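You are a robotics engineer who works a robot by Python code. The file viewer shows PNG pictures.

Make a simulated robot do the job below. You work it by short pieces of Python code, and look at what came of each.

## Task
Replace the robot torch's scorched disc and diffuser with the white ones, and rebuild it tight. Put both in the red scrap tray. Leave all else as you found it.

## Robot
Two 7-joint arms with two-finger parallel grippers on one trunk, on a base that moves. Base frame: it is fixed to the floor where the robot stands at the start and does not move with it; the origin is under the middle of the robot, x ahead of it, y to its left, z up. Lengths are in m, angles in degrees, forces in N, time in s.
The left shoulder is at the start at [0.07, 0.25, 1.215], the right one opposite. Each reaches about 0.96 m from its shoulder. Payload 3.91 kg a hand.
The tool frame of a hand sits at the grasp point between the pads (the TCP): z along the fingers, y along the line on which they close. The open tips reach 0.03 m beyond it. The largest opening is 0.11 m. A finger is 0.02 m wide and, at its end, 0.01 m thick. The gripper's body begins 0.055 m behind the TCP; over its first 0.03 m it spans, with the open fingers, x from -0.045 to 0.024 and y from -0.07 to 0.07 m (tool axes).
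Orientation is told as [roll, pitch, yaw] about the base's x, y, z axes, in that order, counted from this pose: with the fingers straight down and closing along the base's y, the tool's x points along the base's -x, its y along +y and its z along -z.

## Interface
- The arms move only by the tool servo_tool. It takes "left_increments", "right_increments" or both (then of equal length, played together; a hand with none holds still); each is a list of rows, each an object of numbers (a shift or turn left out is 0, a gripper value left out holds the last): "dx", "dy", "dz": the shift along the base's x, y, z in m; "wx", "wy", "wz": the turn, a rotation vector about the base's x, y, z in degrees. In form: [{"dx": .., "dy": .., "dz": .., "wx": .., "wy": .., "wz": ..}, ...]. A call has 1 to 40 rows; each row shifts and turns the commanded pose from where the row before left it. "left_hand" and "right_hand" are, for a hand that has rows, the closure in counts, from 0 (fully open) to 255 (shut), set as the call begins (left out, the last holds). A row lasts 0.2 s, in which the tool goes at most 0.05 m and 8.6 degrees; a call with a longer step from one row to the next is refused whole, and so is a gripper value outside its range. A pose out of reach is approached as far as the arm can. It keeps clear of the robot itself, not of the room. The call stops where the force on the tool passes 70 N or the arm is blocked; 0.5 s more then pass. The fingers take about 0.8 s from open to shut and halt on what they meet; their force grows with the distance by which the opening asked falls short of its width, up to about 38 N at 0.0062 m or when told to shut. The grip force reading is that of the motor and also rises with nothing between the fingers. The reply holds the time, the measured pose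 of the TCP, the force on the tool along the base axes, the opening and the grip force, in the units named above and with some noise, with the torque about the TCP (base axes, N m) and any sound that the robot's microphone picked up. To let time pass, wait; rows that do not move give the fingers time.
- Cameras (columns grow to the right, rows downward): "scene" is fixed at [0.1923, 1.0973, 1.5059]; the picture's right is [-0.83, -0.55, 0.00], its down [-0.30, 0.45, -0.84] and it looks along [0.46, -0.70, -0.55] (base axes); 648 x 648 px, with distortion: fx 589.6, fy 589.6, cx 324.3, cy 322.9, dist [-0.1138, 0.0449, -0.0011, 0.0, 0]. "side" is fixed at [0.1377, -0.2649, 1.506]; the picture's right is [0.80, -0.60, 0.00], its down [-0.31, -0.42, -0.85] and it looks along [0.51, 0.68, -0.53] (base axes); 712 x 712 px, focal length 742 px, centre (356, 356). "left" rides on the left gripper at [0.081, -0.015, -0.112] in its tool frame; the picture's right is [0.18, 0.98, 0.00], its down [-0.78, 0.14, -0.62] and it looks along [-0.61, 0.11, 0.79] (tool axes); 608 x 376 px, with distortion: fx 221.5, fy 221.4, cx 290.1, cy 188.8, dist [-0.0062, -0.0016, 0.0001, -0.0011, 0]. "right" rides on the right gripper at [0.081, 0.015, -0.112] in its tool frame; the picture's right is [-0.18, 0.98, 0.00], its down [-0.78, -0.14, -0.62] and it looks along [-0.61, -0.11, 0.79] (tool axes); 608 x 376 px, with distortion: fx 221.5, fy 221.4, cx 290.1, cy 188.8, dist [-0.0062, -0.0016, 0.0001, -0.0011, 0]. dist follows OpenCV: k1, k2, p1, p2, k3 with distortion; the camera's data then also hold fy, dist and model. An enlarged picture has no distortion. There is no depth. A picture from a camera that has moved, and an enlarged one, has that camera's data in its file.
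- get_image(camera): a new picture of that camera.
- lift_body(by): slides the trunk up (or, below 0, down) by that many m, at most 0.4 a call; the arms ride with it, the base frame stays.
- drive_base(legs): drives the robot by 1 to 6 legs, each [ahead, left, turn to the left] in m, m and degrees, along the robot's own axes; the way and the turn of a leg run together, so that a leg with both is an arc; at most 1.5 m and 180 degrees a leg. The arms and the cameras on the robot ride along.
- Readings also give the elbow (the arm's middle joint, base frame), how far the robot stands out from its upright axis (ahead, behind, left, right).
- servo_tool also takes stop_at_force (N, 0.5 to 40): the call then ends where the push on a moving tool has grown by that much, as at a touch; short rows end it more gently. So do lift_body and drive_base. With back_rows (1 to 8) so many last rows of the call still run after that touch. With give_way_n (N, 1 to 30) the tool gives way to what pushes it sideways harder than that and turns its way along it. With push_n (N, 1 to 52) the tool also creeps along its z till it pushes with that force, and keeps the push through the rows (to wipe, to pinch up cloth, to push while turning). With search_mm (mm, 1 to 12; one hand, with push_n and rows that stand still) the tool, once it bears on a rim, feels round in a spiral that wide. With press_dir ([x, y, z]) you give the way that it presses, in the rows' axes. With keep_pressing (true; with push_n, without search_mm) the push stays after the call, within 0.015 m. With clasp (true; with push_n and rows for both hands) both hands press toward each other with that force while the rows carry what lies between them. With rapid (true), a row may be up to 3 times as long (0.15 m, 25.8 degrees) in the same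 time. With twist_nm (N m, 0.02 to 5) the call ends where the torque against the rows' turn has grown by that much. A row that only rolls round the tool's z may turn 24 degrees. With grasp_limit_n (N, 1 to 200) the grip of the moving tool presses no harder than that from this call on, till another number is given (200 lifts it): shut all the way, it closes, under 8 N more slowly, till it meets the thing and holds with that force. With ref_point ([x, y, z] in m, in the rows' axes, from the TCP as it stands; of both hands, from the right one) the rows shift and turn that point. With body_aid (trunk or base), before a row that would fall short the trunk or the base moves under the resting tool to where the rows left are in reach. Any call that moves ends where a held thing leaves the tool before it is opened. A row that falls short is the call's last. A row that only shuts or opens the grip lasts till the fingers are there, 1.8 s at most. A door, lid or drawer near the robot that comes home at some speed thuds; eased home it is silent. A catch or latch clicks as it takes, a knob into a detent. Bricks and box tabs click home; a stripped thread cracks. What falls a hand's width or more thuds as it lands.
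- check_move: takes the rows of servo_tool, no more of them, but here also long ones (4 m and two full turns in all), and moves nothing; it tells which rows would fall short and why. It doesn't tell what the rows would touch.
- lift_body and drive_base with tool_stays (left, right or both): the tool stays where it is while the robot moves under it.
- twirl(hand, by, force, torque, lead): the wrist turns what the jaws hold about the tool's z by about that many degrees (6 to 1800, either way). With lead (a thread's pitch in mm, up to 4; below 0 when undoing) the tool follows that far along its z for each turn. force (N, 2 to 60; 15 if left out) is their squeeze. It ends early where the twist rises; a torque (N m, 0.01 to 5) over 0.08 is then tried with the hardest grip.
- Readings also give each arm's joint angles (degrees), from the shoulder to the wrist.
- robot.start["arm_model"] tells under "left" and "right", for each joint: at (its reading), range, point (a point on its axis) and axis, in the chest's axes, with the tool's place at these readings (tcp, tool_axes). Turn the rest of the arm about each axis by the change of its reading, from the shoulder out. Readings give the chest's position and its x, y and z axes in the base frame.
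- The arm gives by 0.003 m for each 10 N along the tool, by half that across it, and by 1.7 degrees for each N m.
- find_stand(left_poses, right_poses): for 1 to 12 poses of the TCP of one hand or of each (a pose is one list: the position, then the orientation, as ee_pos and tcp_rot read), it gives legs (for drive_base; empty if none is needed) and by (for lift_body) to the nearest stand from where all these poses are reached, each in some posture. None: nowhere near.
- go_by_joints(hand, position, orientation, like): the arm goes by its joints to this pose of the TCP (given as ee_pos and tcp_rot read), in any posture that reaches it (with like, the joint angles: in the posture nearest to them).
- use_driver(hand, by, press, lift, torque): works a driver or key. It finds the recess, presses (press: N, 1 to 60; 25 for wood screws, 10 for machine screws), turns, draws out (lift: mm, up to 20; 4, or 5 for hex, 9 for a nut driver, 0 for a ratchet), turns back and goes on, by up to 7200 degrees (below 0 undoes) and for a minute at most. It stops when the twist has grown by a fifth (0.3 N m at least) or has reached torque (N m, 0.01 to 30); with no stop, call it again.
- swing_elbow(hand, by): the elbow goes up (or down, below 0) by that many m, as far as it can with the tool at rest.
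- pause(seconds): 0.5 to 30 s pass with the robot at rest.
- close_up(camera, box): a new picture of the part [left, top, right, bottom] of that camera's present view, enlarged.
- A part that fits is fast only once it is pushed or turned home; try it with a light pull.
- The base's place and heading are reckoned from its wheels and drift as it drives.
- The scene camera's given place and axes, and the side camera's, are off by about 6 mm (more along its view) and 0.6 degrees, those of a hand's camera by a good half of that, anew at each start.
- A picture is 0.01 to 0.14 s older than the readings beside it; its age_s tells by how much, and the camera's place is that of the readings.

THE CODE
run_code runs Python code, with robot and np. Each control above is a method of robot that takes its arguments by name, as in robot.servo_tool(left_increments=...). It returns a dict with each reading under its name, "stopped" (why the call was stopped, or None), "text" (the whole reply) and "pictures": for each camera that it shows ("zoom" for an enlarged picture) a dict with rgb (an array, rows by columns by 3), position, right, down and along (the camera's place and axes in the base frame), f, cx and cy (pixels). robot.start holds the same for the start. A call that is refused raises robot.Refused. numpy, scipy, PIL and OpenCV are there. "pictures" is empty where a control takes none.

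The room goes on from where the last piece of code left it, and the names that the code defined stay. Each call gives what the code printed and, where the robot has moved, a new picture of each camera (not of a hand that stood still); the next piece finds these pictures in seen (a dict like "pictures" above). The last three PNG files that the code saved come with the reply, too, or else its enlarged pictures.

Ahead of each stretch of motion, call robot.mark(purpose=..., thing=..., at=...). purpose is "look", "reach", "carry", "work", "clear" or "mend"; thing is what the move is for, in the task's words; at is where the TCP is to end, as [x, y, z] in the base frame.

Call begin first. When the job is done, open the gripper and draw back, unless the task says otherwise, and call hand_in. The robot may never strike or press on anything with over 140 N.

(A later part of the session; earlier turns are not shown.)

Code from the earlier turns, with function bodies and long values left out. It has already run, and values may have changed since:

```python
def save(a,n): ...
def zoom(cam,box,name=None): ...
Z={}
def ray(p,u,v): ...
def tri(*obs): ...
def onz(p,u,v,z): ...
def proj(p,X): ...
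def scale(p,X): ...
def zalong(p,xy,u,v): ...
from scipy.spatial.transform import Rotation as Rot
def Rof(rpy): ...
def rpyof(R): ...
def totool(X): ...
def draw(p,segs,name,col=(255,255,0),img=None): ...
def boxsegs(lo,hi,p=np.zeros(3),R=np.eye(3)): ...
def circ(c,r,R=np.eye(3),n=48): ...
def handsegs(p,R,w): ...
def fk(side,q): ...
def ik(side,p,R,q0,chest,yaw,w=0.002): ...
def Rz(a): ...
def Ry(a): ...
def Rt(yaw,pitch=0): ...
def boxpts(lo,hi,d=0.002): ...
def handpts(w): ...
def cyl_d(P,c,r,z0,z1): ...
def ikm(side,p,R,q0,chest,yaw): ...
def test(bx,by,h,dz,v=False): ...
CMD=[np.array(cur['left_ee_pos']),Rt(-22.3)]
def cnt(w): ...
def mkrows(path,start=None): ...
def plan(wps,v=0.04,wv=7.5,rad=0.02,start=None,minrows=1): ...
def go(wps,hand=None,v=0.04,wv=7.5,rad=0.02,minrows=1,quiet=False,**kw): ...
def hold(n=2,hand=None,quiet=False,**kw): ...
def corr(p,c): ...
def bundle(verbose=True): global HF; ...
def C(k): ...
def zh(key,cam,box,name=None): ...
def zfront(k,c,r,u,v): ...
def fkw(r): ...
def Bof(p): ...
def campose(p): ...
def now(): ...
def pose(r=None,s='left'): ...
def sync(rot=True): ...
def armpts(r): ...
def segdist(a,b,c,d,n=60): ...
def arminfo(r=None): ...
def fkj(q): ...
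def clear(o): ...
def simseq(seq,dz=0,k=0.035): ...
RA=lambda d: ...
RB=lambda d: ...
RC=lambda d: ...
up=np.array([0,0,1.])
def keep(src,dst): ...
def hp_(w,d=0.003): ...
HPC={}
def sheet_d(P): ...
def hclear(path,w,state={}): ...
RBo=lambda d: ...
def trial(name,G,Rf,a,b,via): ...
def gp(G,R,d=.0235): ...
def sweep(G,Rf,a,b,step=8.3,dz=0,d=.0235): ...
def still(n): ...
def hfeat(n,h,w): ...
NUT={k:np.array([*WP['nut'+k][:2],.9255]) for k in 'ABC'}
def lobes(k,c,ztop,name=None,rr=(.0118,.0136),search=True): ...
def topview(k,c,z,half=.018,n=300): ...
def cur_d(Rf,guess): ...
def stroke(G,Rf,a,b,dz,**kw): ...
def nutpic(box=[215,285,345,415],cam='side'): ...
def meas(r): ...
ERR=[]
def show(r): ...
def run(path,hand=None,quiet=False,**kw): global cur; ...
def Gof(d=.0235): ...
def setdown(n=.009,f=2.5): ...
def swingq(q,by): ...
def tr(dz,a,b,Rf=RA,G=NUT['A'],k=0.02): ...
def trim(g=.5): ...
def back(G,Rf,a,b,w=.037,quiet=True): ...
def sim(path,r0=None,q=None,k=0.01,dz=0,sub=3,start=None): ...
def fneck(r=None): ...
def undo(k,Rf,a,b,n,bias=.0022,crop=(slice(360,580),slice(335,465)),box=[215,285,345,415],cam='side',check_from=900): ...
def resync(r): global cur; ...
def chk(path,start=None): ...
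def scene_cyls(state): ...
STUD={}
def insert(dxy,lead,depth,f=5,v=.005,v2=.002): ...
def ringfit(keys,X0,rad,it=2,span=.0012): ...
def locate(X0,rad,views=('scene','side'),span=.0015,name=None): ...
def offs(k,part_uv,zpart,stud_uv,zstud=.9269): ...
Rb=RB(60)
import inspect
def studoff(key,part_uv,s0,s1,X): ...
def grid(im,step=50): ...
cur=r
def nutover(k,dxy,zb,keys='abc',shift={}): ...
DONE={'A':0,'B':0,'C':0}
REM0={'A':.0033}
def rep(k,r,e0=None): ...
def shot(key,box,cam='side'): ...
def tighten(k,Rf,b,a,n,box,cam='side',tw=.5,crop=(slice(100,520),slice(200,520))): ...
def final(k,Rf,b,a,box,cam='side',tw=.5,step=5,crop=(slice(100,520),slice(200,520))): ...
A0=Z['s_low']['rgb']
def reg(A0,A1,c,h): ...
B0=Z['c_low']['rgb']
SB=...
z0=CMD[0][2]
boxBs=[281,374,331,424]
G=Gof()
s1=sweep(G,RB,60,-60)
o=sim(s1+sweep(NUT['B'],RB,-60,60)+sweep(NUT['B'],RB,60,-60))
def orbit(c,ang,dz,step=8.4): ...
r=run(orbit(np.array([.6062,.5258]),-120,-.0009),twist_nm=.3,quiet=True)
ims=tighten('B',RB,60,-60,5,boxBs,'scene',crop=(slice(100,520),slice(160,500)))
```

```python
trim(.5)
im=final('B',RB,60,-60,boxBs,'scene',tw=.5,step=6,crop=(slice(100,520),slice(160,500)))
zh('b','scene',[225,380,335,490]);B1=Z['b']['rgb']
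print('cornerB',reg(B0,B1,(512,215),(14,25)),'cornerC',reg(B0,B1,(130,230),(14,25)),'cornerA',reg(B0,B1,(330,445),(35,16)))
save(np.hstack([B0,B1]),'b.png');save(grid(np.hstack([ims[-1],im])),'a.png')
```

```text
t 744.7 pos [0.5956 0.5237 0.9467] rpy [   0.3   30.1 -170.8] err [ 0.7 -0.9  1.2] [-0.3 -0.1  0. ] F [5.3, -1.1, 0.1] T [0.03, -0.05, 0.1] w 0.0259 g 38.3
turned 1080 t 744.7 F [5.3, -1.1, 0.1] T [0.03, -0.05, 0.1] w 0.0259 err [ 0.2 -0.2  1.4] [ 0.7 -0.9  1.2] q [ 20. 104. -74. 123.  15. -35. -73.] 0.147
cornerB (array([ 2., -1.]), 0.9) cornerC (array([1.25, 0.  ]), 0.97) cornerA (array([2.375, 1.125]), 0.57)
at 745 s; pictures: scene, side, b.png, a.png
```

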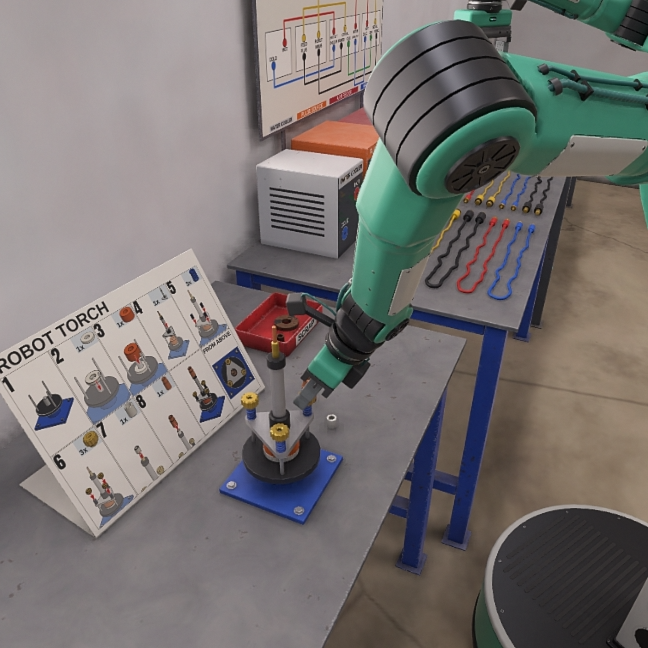

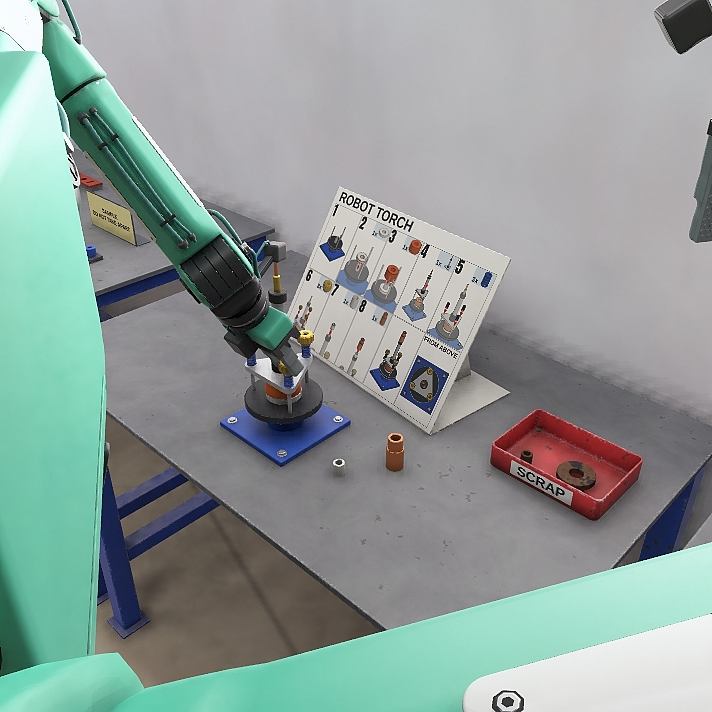

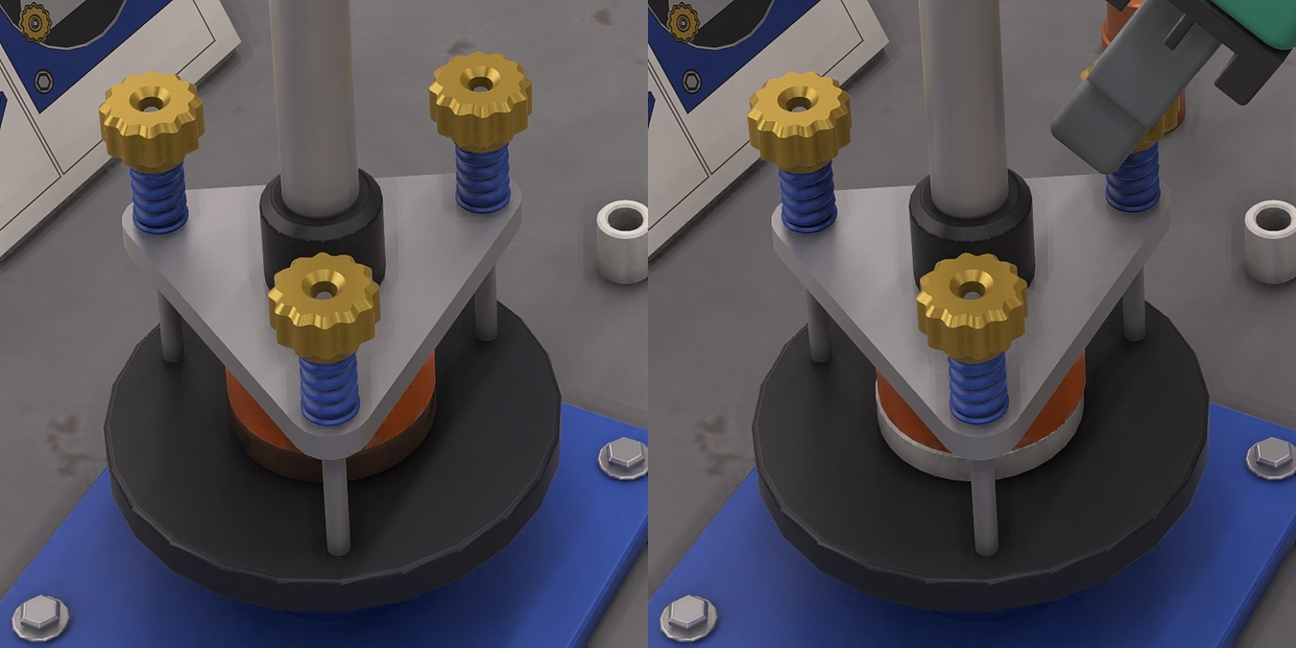

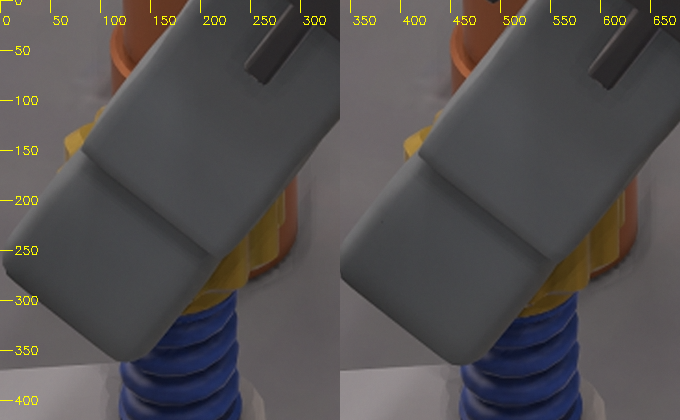

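```python
trim(.3)
im=final('B',RB,60,-60,boxBs,'scene',tw=.5,step=4,crop=(slice(100,520),slice(160,500)))
zh('b','scene',[225,380,335,490]);B1=Z['b']['rgb'];zh('a','side',[225,325,345,445]);A1=Z['a']['rgb'];zh('c','left',[266,132,326,192])
print('nutB',reg(B0,B1,(480,84),(22,15)),'cornerB',reg(B0,B1,(512,215),(14,25)),'cornerC',reg(B0,B1,(130,230),(14,25)))
print('side nutB',reg(A0,A1,(372,222),(27,16)))
save(np.hstack([B0,B1]),'b.png');save(np.hstack([A0,A1]),'a.png');save(Z['c']['rgb'],'c.png')
```

```text
t 755.8 pos [0.6044 0.516  0.9468] rpy [   0.2   30.  -100.1] err [-0.1  1.1  1.1] [-0.1 -0.2 -0. ] F [2.2, 1.5, 1.1] T [0.13, 0.23, -0.07] w 0.0242 g 38.2
    ['stopped in row 16 (left hand): the torque grew by the amount asked; the commanded pose is now the measured one']
turned 1129 t 755.8 F [2.2, 1.5, 1.1] T [0.13, 0.23, -0.07] w 0.0242 err [-1.2  0.3  0.9] [-0.1  1.1  1.1] q [ 25.  88. -62. 117.  49. -82. -36.] 0.152
nutB (array([-0.25,  0.25]), 0.85) cornerB (array([ 2.25 , -0.875]), 0.88) cornerC (array([ 1.25 , -0.125]), 0.97)
side nutB (array([0.125, 0.25 ]), 0.73)
at 756 s; pictures: scene, left, side, b.png, a.png, c.png
```

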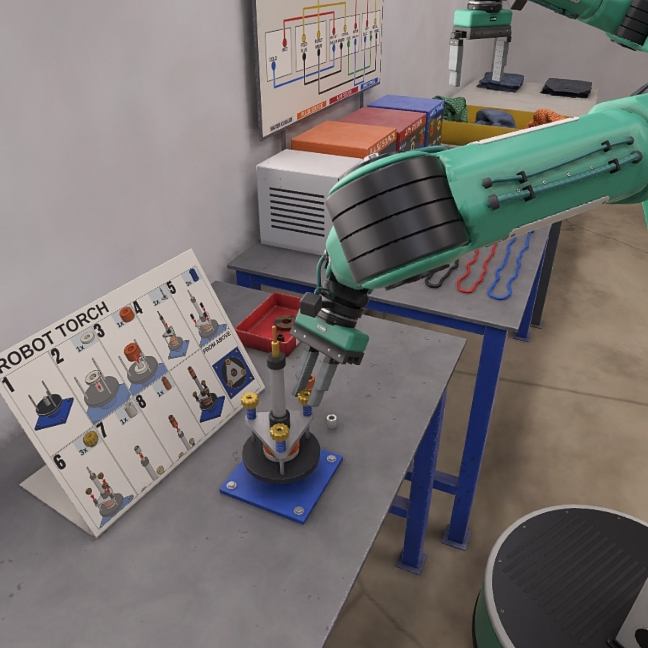

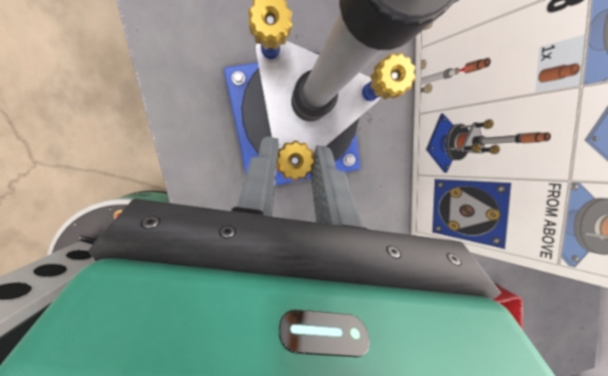

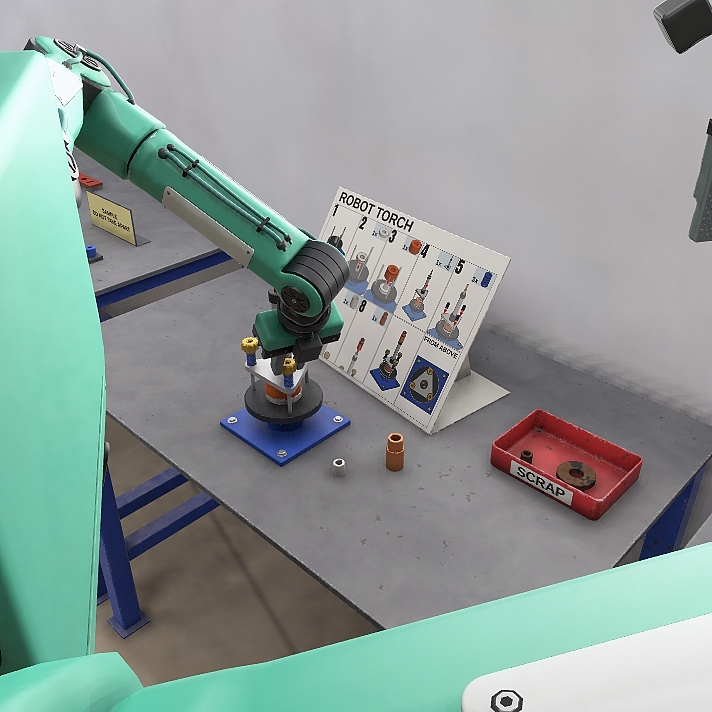

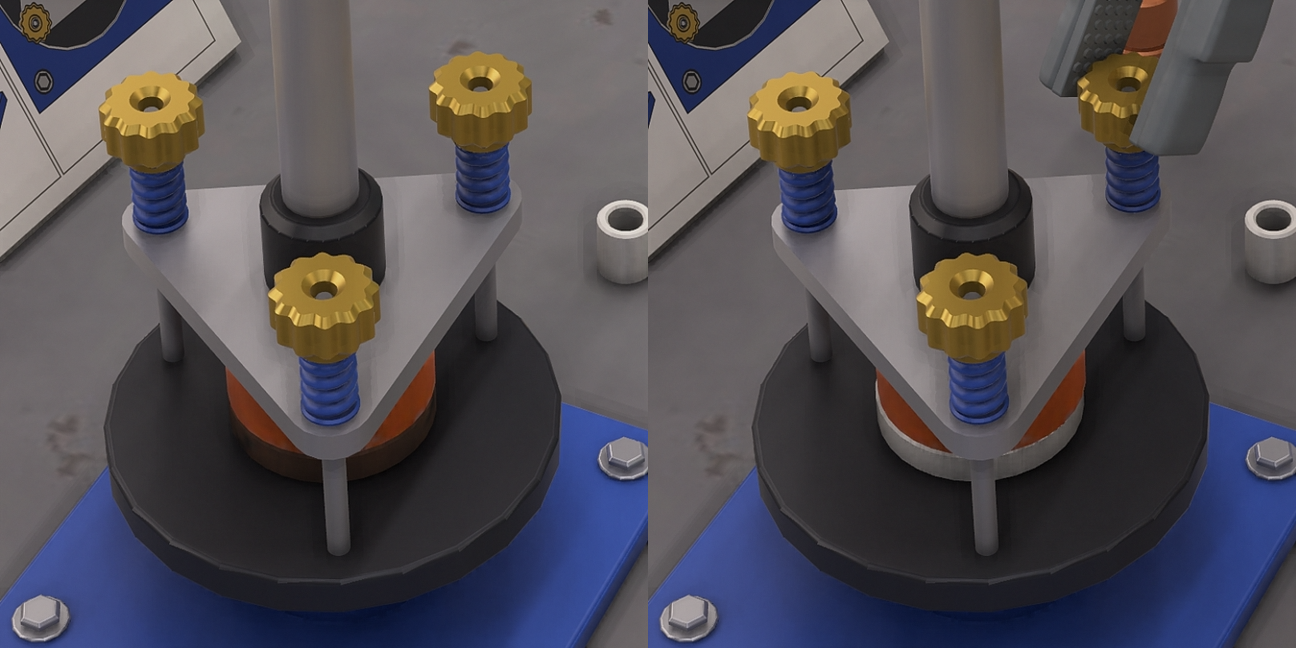

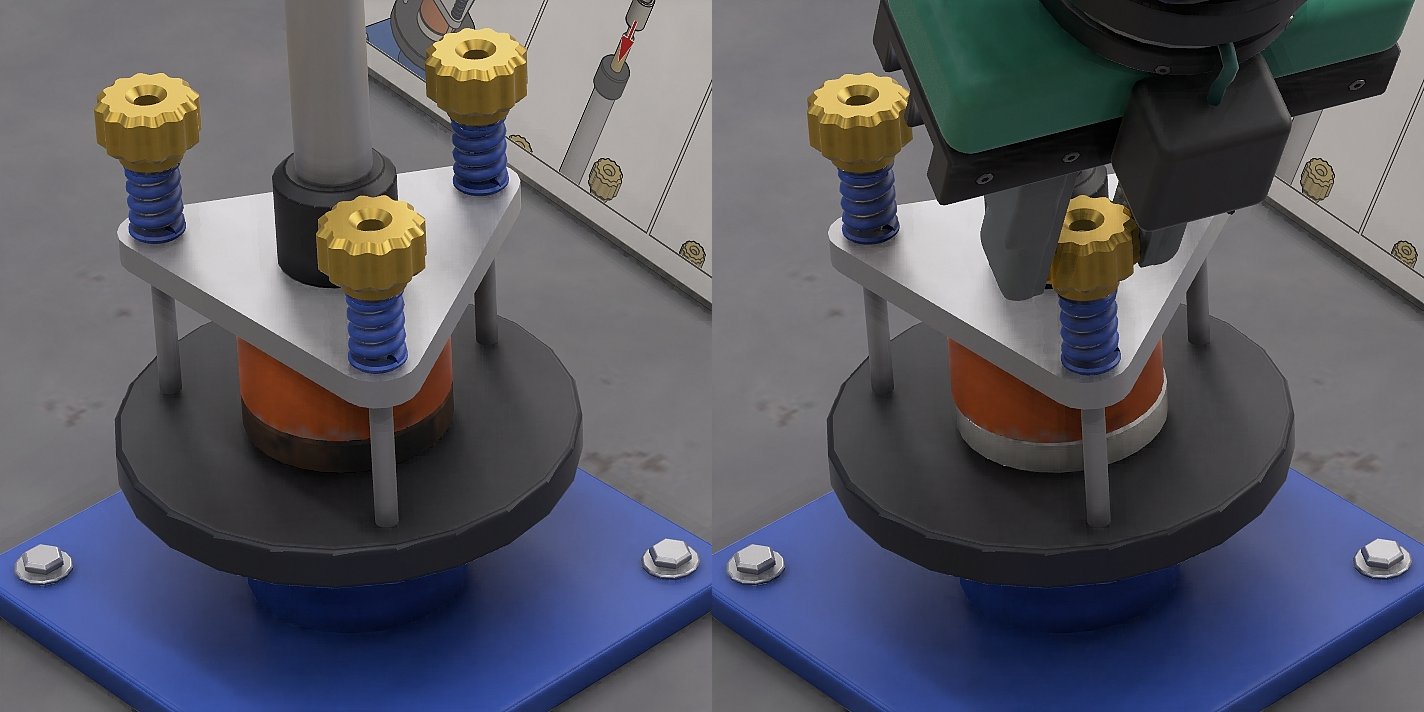

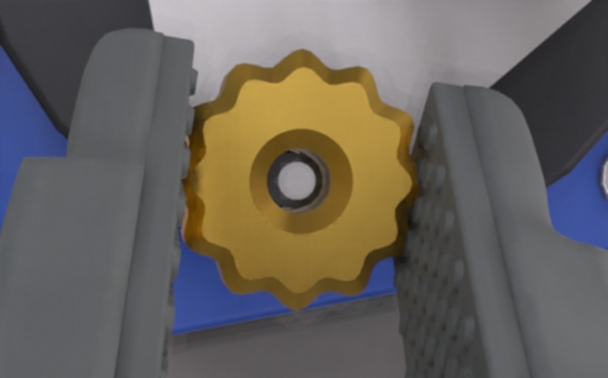

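```python
resync(cur)
ST={'extra':[('noz',(0.701,0.389),.0135,.78,.834),('dif',(0.625,0.427),.009,.78,.80)]}
G=Gof();R0=CMD[1].copy();a0=-5
wps=[gp(G+[-.004,-.016,.026],R0),gp([.545,.55,.962],Rt(-80,3)),gp(NUT['A']+[-.014,.016,.028],RA(a0-3)),gp(NUT['A'],RA(a0))]
p1=plan(wps,v=.03,wv=7);s1=sweep(NUT['A'],RA,a0,-67);o=sim(p1+s1);print(len(p1),hclear(p1,.037,ST),clear(o),np.round(o[len(p1)-1][0]));chk(p1+s1)
print([hclear([q],.037,ST)[:3] for q in p1])
```

```text
21 (-0.0023, 'fing', 'nutA', 20.0) ((np.float64(0.097), 'fore', 'neck', 0), 'margin 10', 'err 0.1', 'end q', array([ 100,  110, -136,   81,  -33,   59,  -69]), array([0.26, 0.71, 1.3 ])) [  83.  119. -131.  110.  -26.   -5.  -31.]
every row is in reach
[(0.0061, 'fing', 'nutB'), (0.016, 'fing', 'nutB'), (0.0143, 'fing', 'nutB'), (0.0137, 'fing', 'nutB'), (0.0141, 'fing', 'nutB'), (0.0154, 'fing', 'nutB'), (0.0176, 'fing', 'nutB'), (0.0205, 'fing', 'nutB'), (0.024, 'fing', 'nutB'), (0.028, 'fing', 'nutB'), (0.0325, 'fing', 'nutB'), (0.038, 'fing', 'nutB'), (0.0438, 'fing', 'nutB'), (0.0395, 'fing', 'nutA'), (0.0296, 'fing', 'nutA'), (0.0231, 'fing', 'nutA'), (0.0185, 'fing', 'nutA'), (0.017, 'fing', 'nutA'), (0.0148, 'fing', 'nutA'), (0.0039, 'fing', 'nutA'), (-0.0023, 'fing', 'nutA')]
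at 756 s; pictures: scene, side
```

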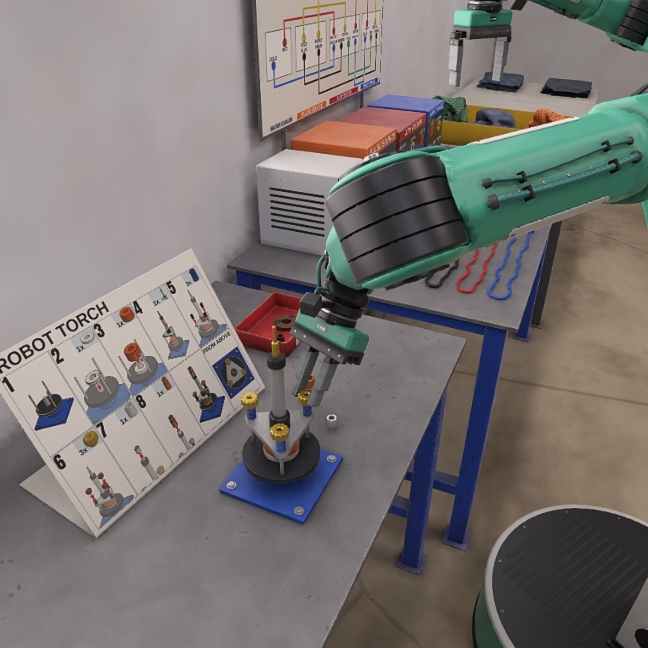

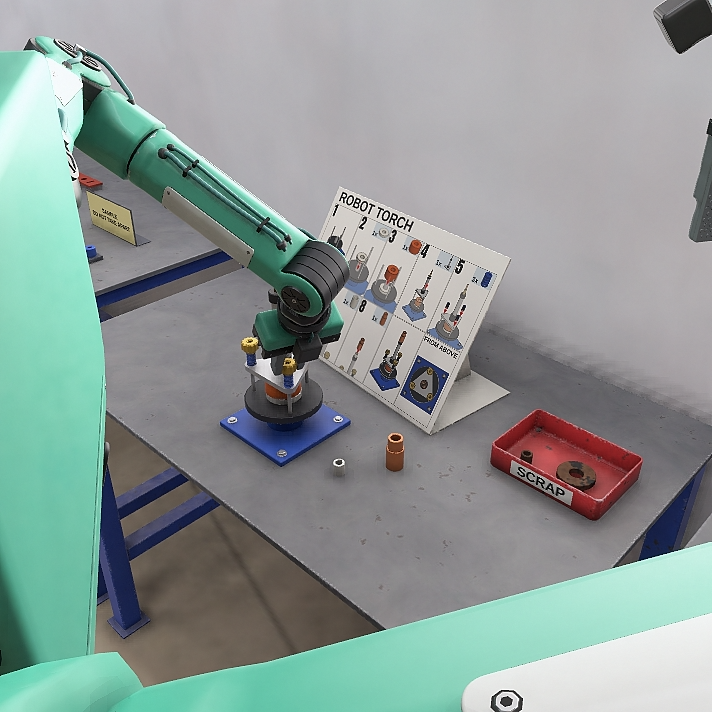

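```python
print(p1[-1][0],gp(NUT['A'],RA(a0))[0],NUT['A'],np.round(rpyof(p1[-1][1]),1))
print(np.abs(HPC[.037]['fing'][:,1]).min(),hclear([gp(NUT['A'],RA(a0))],.037,ST))
for a0 in (-10,-20):
  for yw in (-90,-100):
    wps=[gp(G+[-.004,-.016,.026],R0),gp([.55,.555,.962],Rt(yw,-3)),gp(NUT['A']+[-.016,.016,.034],RA(a0-12)),gp(NUT['A']+[-.004,.006,.016],RA(a0)),gp(NUT['A'],RA(a0))]
    p1=plan(wps,v=.03,wv=7);s1=sweep(NUT['A'],RA,a0,-67);o=sim(p1+s1);Q=np.array([q for q,_,_ in o])
    print(a0,yw,len(p1),hclear(p1,.038,ST),clear(o)[:3],np.round(o[len(p1)-1][0]),'J6max',Q[:,5].max().round(),np.abs(np.diff(Q,axis=0)).max(0).round())
```

```text
[0.5759 0.6156 0.9421] [0.5759 0.6156 0.9421] [0.5922 0.6121 0.9255] [ -0. -30. -56.]
0.0185 (-0.0023, 'fing', 'nutA', 0.0)
-10 -90 22 (-0.0019, 'fing', 'nutA', 21.0) ((np.float64(0.098), 'fore', 'neck', 0), 'margin 14', 'err 0.1') [  84.  119. -131.  108.  -12.    1.  -49.] J6max 56.0 [14.  3. 10.  4.  8.  9.  5.]
-10 -100 25 (-0.0019, 'fing', 'nutA', 24.0) ((np.float64(0.097), 'fore', 'neck', 0), 'margin 15', 'err 0.1') [  84.  119. -131.  108.   -6.    1.  -55.] J6max 55.0 [10.  3.  7.  4.  7.  9.  4.]
-20 -90 22 (-0.0019, 'fing', 'nutA', 21.0) ((np.float64(0.097), 'fore', 'neck', 0), 'margin 14', 'err 0.1') [  83.  118. -130.  103.   -9.   12.  -58.] J6max 55.0 [16.  3. 11.  6.  7. 10.  4.]
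-20 -100 24 (-0.0019, 'fing', 'nutA', 23.0) ((np.float64(0.097), 'fore', 'neck', 0), 'margin 15', 'err 0.1') [  81.  117. -129.  103.   -3.   12.  -63.] J6max 55.0 [12.  3.  9.  5.  7.  8.  4.]
at 756 s; pictures: none, as the robot has not moved
```

```python
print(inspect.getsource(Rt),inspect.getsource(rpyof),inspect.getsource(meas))
R0=np.diag([-1.,1.,-1.])
print(np.round(RB(60)-Rb,4).max(),np.round(rpyof(CMD[1]),1),CMD[0],cur['left_ee_pos'],cur['left_tcp_rot'])
Rnow=CMD[1].copy();G=Gof()
for aS in (-5,-15):
  for yw in (-85,-100):
    wps=[gp(G+[-.004,-.016,.026],Rnow),gp([.55,.555,.962],Rt(yw,-3)),gp(NUT['A']+[-.016,.016,.034],RA(aS-12)),gp(NUT['A']+[-.004,.006,.016],RA(aS)),gp(NUT['A'],RA(aS))]
    p1=plan(wps,v=.03,wv=7);s1=sweep(NUT['A'],RA,aS,-67);o=sim(p1+s1);Q=np.array([q for q,_,_ in o])
    print(aS,yw,len(p1),hclear(p1,.038,ST),clear(o)[:3],np.round(o[len(p1)-1][0]),'J6max',Q[:,5].max().round(),np.abs(np.diff(Q,axis=0)).max(0).round())
```

```text
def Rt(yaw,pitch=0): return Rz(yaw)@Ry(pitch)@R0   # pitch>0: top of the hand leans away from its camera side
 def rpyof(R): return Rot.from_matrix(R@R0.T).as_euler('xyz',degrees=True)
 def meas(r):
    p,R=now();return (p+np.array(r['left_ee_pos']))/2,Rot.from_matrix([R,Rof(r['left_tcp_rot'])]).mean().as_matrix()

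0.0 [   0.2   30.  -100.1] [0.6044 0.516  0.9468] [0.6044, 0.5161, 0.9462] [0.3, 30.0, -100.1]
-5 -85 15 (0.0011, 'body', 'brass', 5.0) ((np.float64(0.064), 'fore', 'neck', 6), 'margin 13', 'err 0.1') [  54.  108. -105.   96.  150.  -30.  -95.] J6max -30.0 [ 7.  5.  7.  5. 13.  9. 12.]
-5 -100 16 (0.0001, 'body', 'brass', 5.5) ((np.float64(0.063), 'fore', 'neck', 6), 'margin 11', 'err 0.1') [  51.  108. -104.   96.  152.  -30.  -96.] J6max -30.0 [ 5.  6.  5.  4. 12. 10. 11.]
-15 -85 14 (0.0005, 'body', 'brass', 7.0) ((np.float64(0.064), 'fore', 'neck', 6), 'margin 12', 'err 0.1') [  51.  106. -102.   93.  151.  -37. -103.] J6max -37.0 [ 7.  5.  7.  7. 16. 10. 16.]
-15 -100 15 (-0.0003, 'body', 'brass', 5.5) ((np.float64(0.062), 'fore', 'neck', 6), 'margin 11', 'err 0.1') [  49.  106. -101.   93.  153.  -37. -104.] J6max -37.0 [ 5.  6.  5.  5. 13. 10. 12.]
at 756 s; pictures: none, as the robot has not moved
```

```python
aS=-5
wps=[gp(G+[-.008,-.018,.026],Rnow),gp([.545,.515,.96],Rt(-92,14)),gp([.53,.585,.96],Rt(-80,-14)),gp(NUT['A']+[-.020,.016,.032],RA(aS-8)),gp(NUT['A']+[-.005,.007,.014],RA(aS)),gp(NUT['A'],RA(aS))]
p1=plan(wps,v=.03,wv=7);s1=sweep(NUT['A'],RA,aS,-67);o=sim(p1+s1);Q=np.array([q for q,_,_ in o])
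cl=[hclear([q],.038,ST)[:3] for q in p1];print(cl,clear(o)[:3],Q[:,5].max());chk(p1+s1)
assert hclear(p1,.038,ST)[0]>.0035 and min(c[0] for c in cl if c[1]!='fing')>.011 if any(c[1]!='fing' for c in cl) else hclear(p1,.038,ST)[0]>.0035
robot.mark(purpose='clear',thing='front-right nut',at=list(wps[0][0]))
hold(2,hand=cnt(.038),quiet=True)
robot.mark(purpose='reach',thing='front-left nut',at=list(wps[-1][0]))
r=run(plan(wps,v=.03,wv=7));arminfo()
zh('a','side',[225,325,345,445]);zh('c','left',[240,110,360,210])
for k in 'ac': save(Z[k]['rgb'],k+'.png')
```

```text
[(0.0049, 'fing', 'nutB'), (0.0158, 'fing', 'nutB'), (0.0182, 'fing', 'nutB'), (0.025, 'fing', 'nutB'), (0.0304, 'fing', 'nutB'), (0.0227, 'body', 'brass'), (0.0232, 'body', 'brass'), (0.0244, 'body', 'brass'), (0.0301, 'fing', 'nutA'), (0.0215, 'fing', 'nutA'), (0.0186, 'fing', 'nutA'), (0.0203, 'fing', 'nutA'), (0.0135, 'fing', 'nutA'), (0.0052, 'fing', 'nutA'), (0.0053, 'fing', 'nutA')] ((np.float64(0.074), 'fore', 'neck', 6), 'margin 15', 'err 0.1') -30.586463430924248
every row is in reach
t 760.2 pos [0.5861 0.6215 0.9439] rpy [ -0.8 -30.1 -55.4] err [ 0.5 -0.3 -1.9] [-0.5  0.6  0.2] F [-0.2, 0.4, -0.3] T [-0.04, -0.02, -0.03] w 0.0383 g 0.1
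q [57.3, 108.4, -107.2, 96.3, 147.4, -31.2, -91.8] elbow [0.2855, 0.7007, 1.388] chest z 1.334 forearm-neck 0.162
at 760 s; pictures: scene, left, side, a.png, c.png
```

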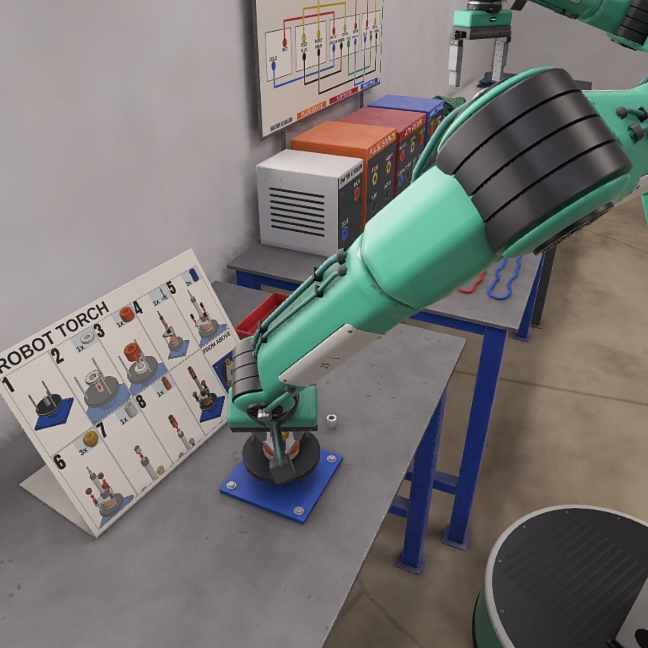

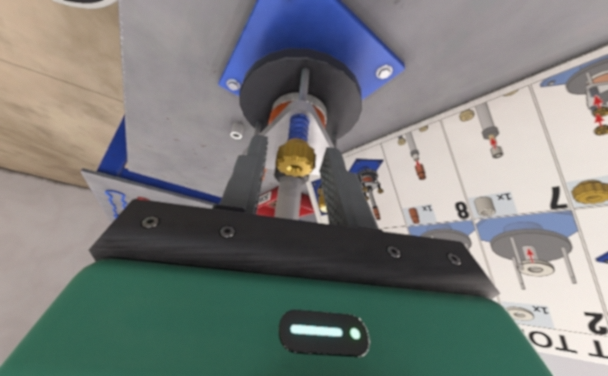

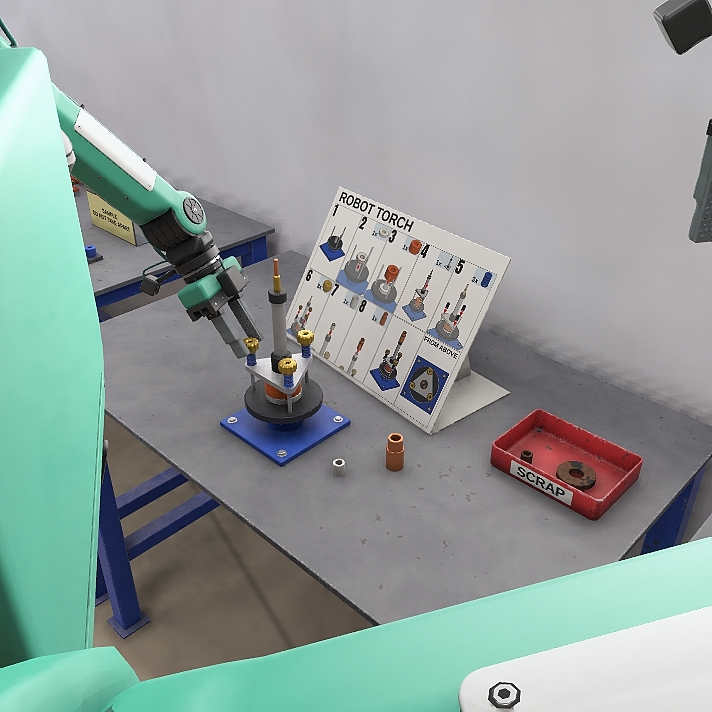

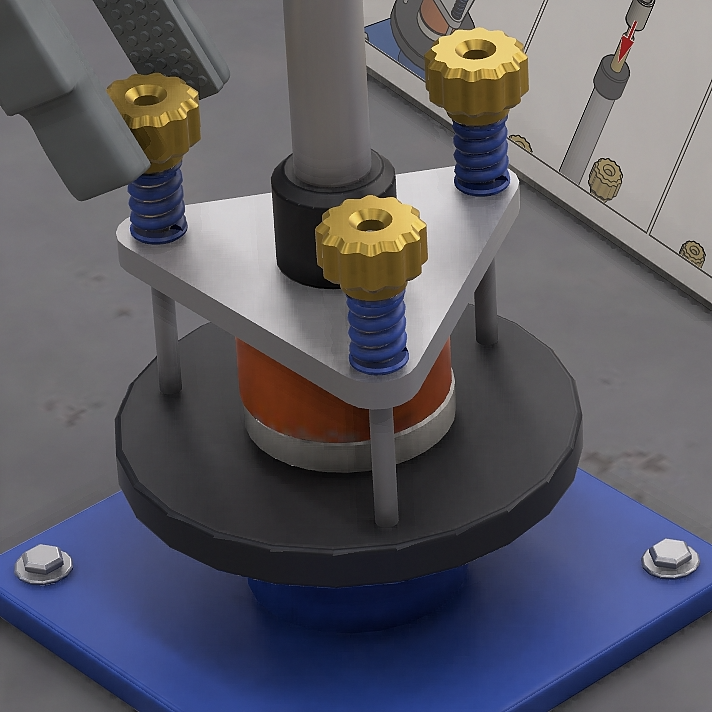

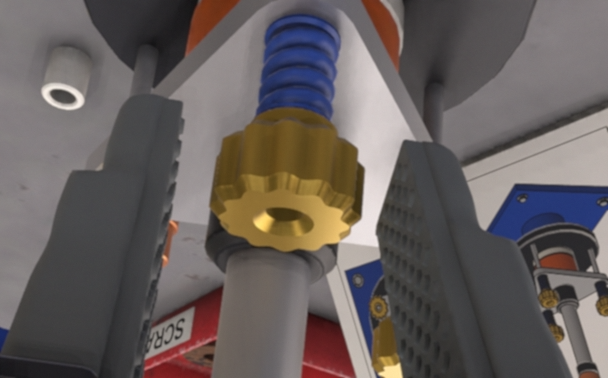

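```python
robot.mark(purpose='work',thing='front-left nut',at=list(gp(NUT['A'],RA(-50))[0]))
pm,Rm=meas(cur);CMD[1]=Rot.from_matrix([CMD[1],Rm]).mean().as_matrix();trim(.4)
G=NUT['A']-up*.0005
r=run([gp(G,RA(aS))]*3+sweep(G,RA,aS,-67,dz=-.0002,step=4),hand=255,twist_nm=.5)
print('turned',rpyof(RA(aS))[2]-rpyof(CMD[1])[2])
zh('a','side',[225,325,345,445]);A1=Z['a']['rgb'];print('nutA',reg(Z['s_low']['rgb'],A1,(147,100),(22,15)))
zh('c','left',[240,110,360,210])
for k in 'ac': save(Z[k]['rgb'],k+'.png')
```

```text
t 764.4 pos [0.5984 0.6221 0.9448] rpy [  -0.6  -30.  -116.5] err [ 0.7 -0.3 -0.3] [0.3 0.4 1.3] F [-2.1, 0.4, 0.1] T [0.06, -0.02, 0.57] w 0.0248 g 38.1
turned 61.999999999999986
nutA (array([-0.125,  0.25 ]), 0.89)
at 764 s; pictures: scene, left, side, a.png, c.png
```

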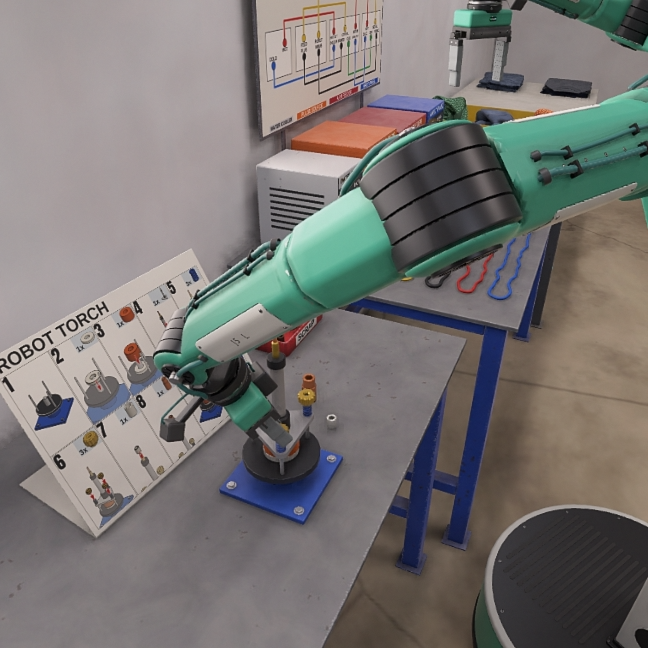

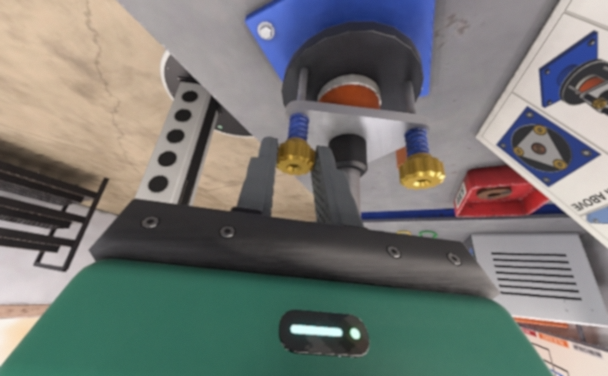

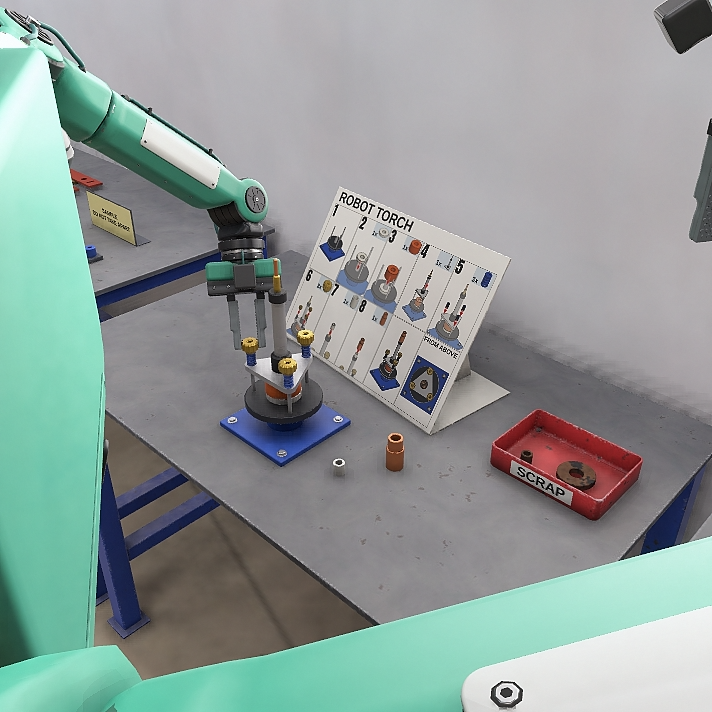

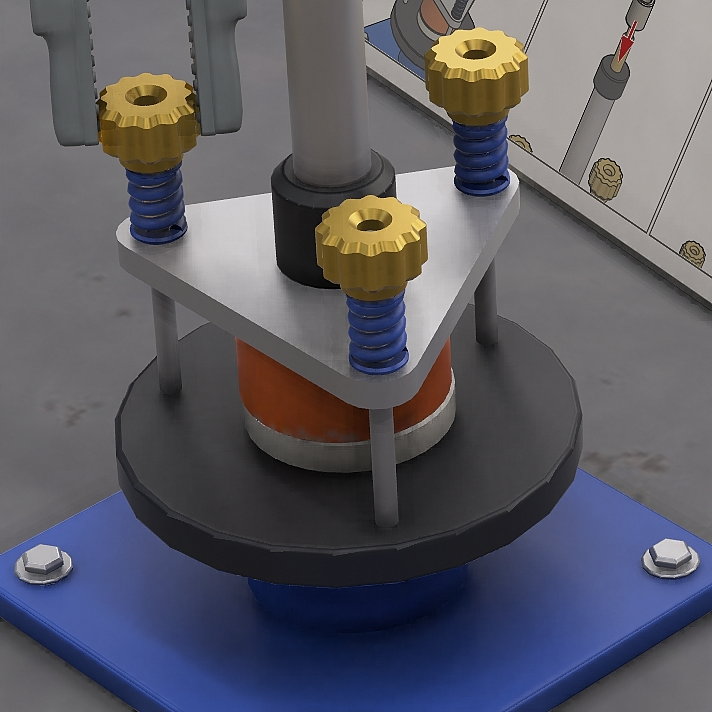

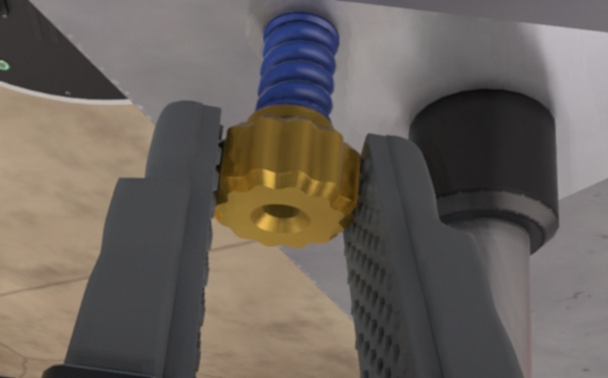

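```python
G=Gof();Rnow=CMD[1].copy();cS=10
wps=[gp(G+[.006,.016,.026],Rnow),gp([.615,.68,.96],Rt(-80,-12)),gp([.685,.66,.96],Rt(-28,14)),gp(NUT['C']+[.022,.016,.032],RC(cS-10)),gp(NUT['C']+[.008,.003,.014],RC(cS)),gp(NUT['C'],RC(cS))]
p1=plan(wps,v=.03,wv=7.3);s1=sweep(NUT['C'],RC,cS,-55);o=sim(p1+s1);Q=np.array([q for q,_,_ in o])
cl=[hclear([q],.038,ST)[:3] for q in p1];print(len(p1),cl,clear(o),Q[:,5].max(),np.abs(np.diff(Q,axis=0)).max(0).round());chk(p1+s1)
print(min(min(sheet_d(v[::3]@Q_.T+P_) for v in HPC[.038].values()) for P_,Q_ in p1), min(sheet_d(P[5:7]) for _,P,_ in o))
```

```text
24 [(0.0057, 'fing', 'nutA'), (0.0195, 'fing', 'nutA'), (0.0235, 'fing', 'nutA'), (0.0271, 'fing', 'nutA'), (0.0316, 'fing', 'nutA'), (0.0372, 'fing', 'nutA'), (0.0428, 'fing', 'nutA'), (0.0433, 'fing', 'nutA'), (0.0408, 'fing', 'nutA'), (0.0399, 'body', 'ring'), (0.0329, 'body', 'ring'), (0.032, 'body', 'ring'), (0.029, 'body', 'ring'), (0.0334, 'body', 'ring'), (0.0366, 'body', 'ring'), (0.0368, 'fing', 'nutC'), (0.0288, 'fing', 'nutC'), (0.0232, 'fing', 'nutC'), (0.0207, 'fing', 'nutC'), (0.0212, 'fing', 'nutC'), (0.0203, 'fing', 'nutC'), (0.0109, 'fing', 'nutC'), (0.0052, 'fing', 'nutC'), (0.0053, 'fing', 'nutC')] ((np.float64(0.035), 'fore', 'neck', 31), 'margin 17', 'err 0.1', 'end q', array([ 47,  79, -73,  84,  75, -93, -17]), array([0.44, 0.64, 1.27])) -53.17041191232571 [ 2.  3.  3.  3.  5.  5. 11.]
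every row is in reach
0.10076304933135617 0.14964714278113686
at 764 s; pictures: scene, side
```

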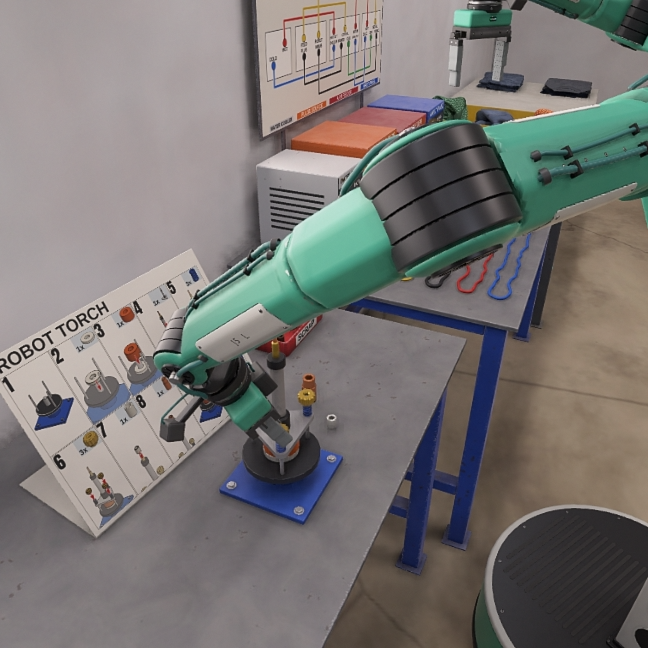

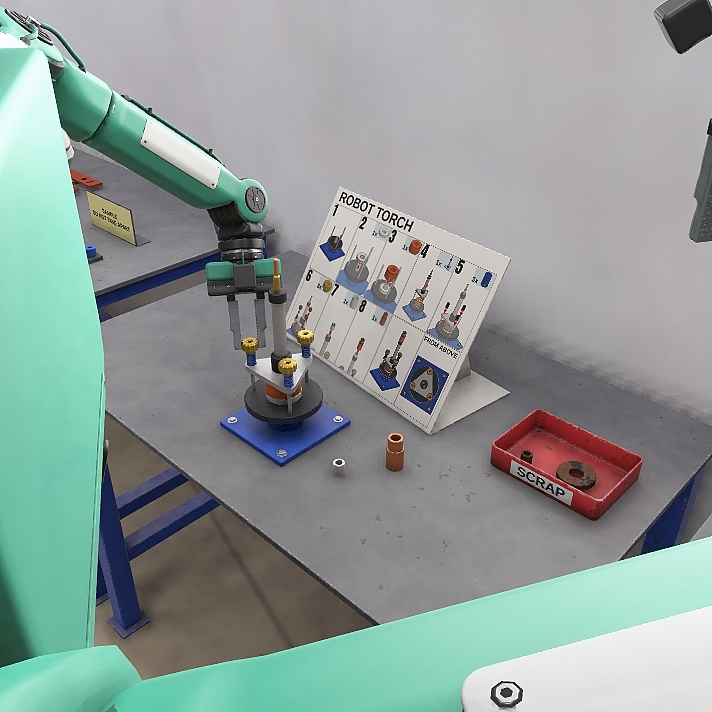

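```python
robot.mark(purpose='clear',thing='front-left nut',at=list(wps[0][0]))
hold(2,hand=cnt(.038),quiet=True)
robot.mark(purpose='reach',thing='rear nut',at=list(wps[-1][0]))
r=run(plan(wps,v=.03,wv=7.3));arminfo()
assert not r['stopped'] and np.abs(ERR[-1][0]).max()<.004 and fneck()>.082
zh('c0','left',[266,132,326,192])
robot.mark(purpose='work',thing='rear nut',at=list(gp(NUT['C'],RC(-40))[0]))
pm,Rm=meas(cur);CMD[1]=Rot.from_matrix([CMD[1],Rm]).mean().as_matrix();trim(.5)
G=NUT['C']-up*.0005
r=run([gp(G,RC(cS))]*3+sweep(G,RC,cS,-55,dz=-.0002,step=4),hand=255,twist_nm=.5)
print('turned',rpyof(RC(cS))[2]-rpyof(CMD[1])[2])
zh('b','scene',[225,380,335,490]);B1=Z['b']['rgb'];print('nutC',reg(B0,B1,(150,102),(22,15)))
zh('c','left',[266,132,326,192])
save(B1,'b.png');save(np.hstack([Z['c0']['rgb'],Z['c']['rgb']]),'c.png')
```

```text
t 770.5 pos [0.6837 0.586  0.9471] rpy [ 0.2 30.2 19.3] err [-0.7  0.9  1.2] [0.1 0.2 0.2] F [0.8, 0.0, 0.2] T [-0.02, 0.03, 0.02] w 0.0376 g 0.2
q [49.9, 79.8, -76.8, 67.6, 107.3, -90.3, 24.4] elbow [0.4429, 0.6442, 1.2833] chest z 1.334 forearm-neck 0.115
t 776.0 pos [0.6828 0.572  0.9461] rpy [  0.2  30.1 -44.9] err [ 1.4 -0.8  0.9] [ 0.2 -0.   1.1] F [1.6, 0.2, 0.3] T [0.02, -0.09, 0.36] w 0.0244 g 38.6
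turned 65.0
nutC (array([-0.125,  0.375]), 0.83)
at 776 s; pictures: scene, left, side, b.png, c.png
```

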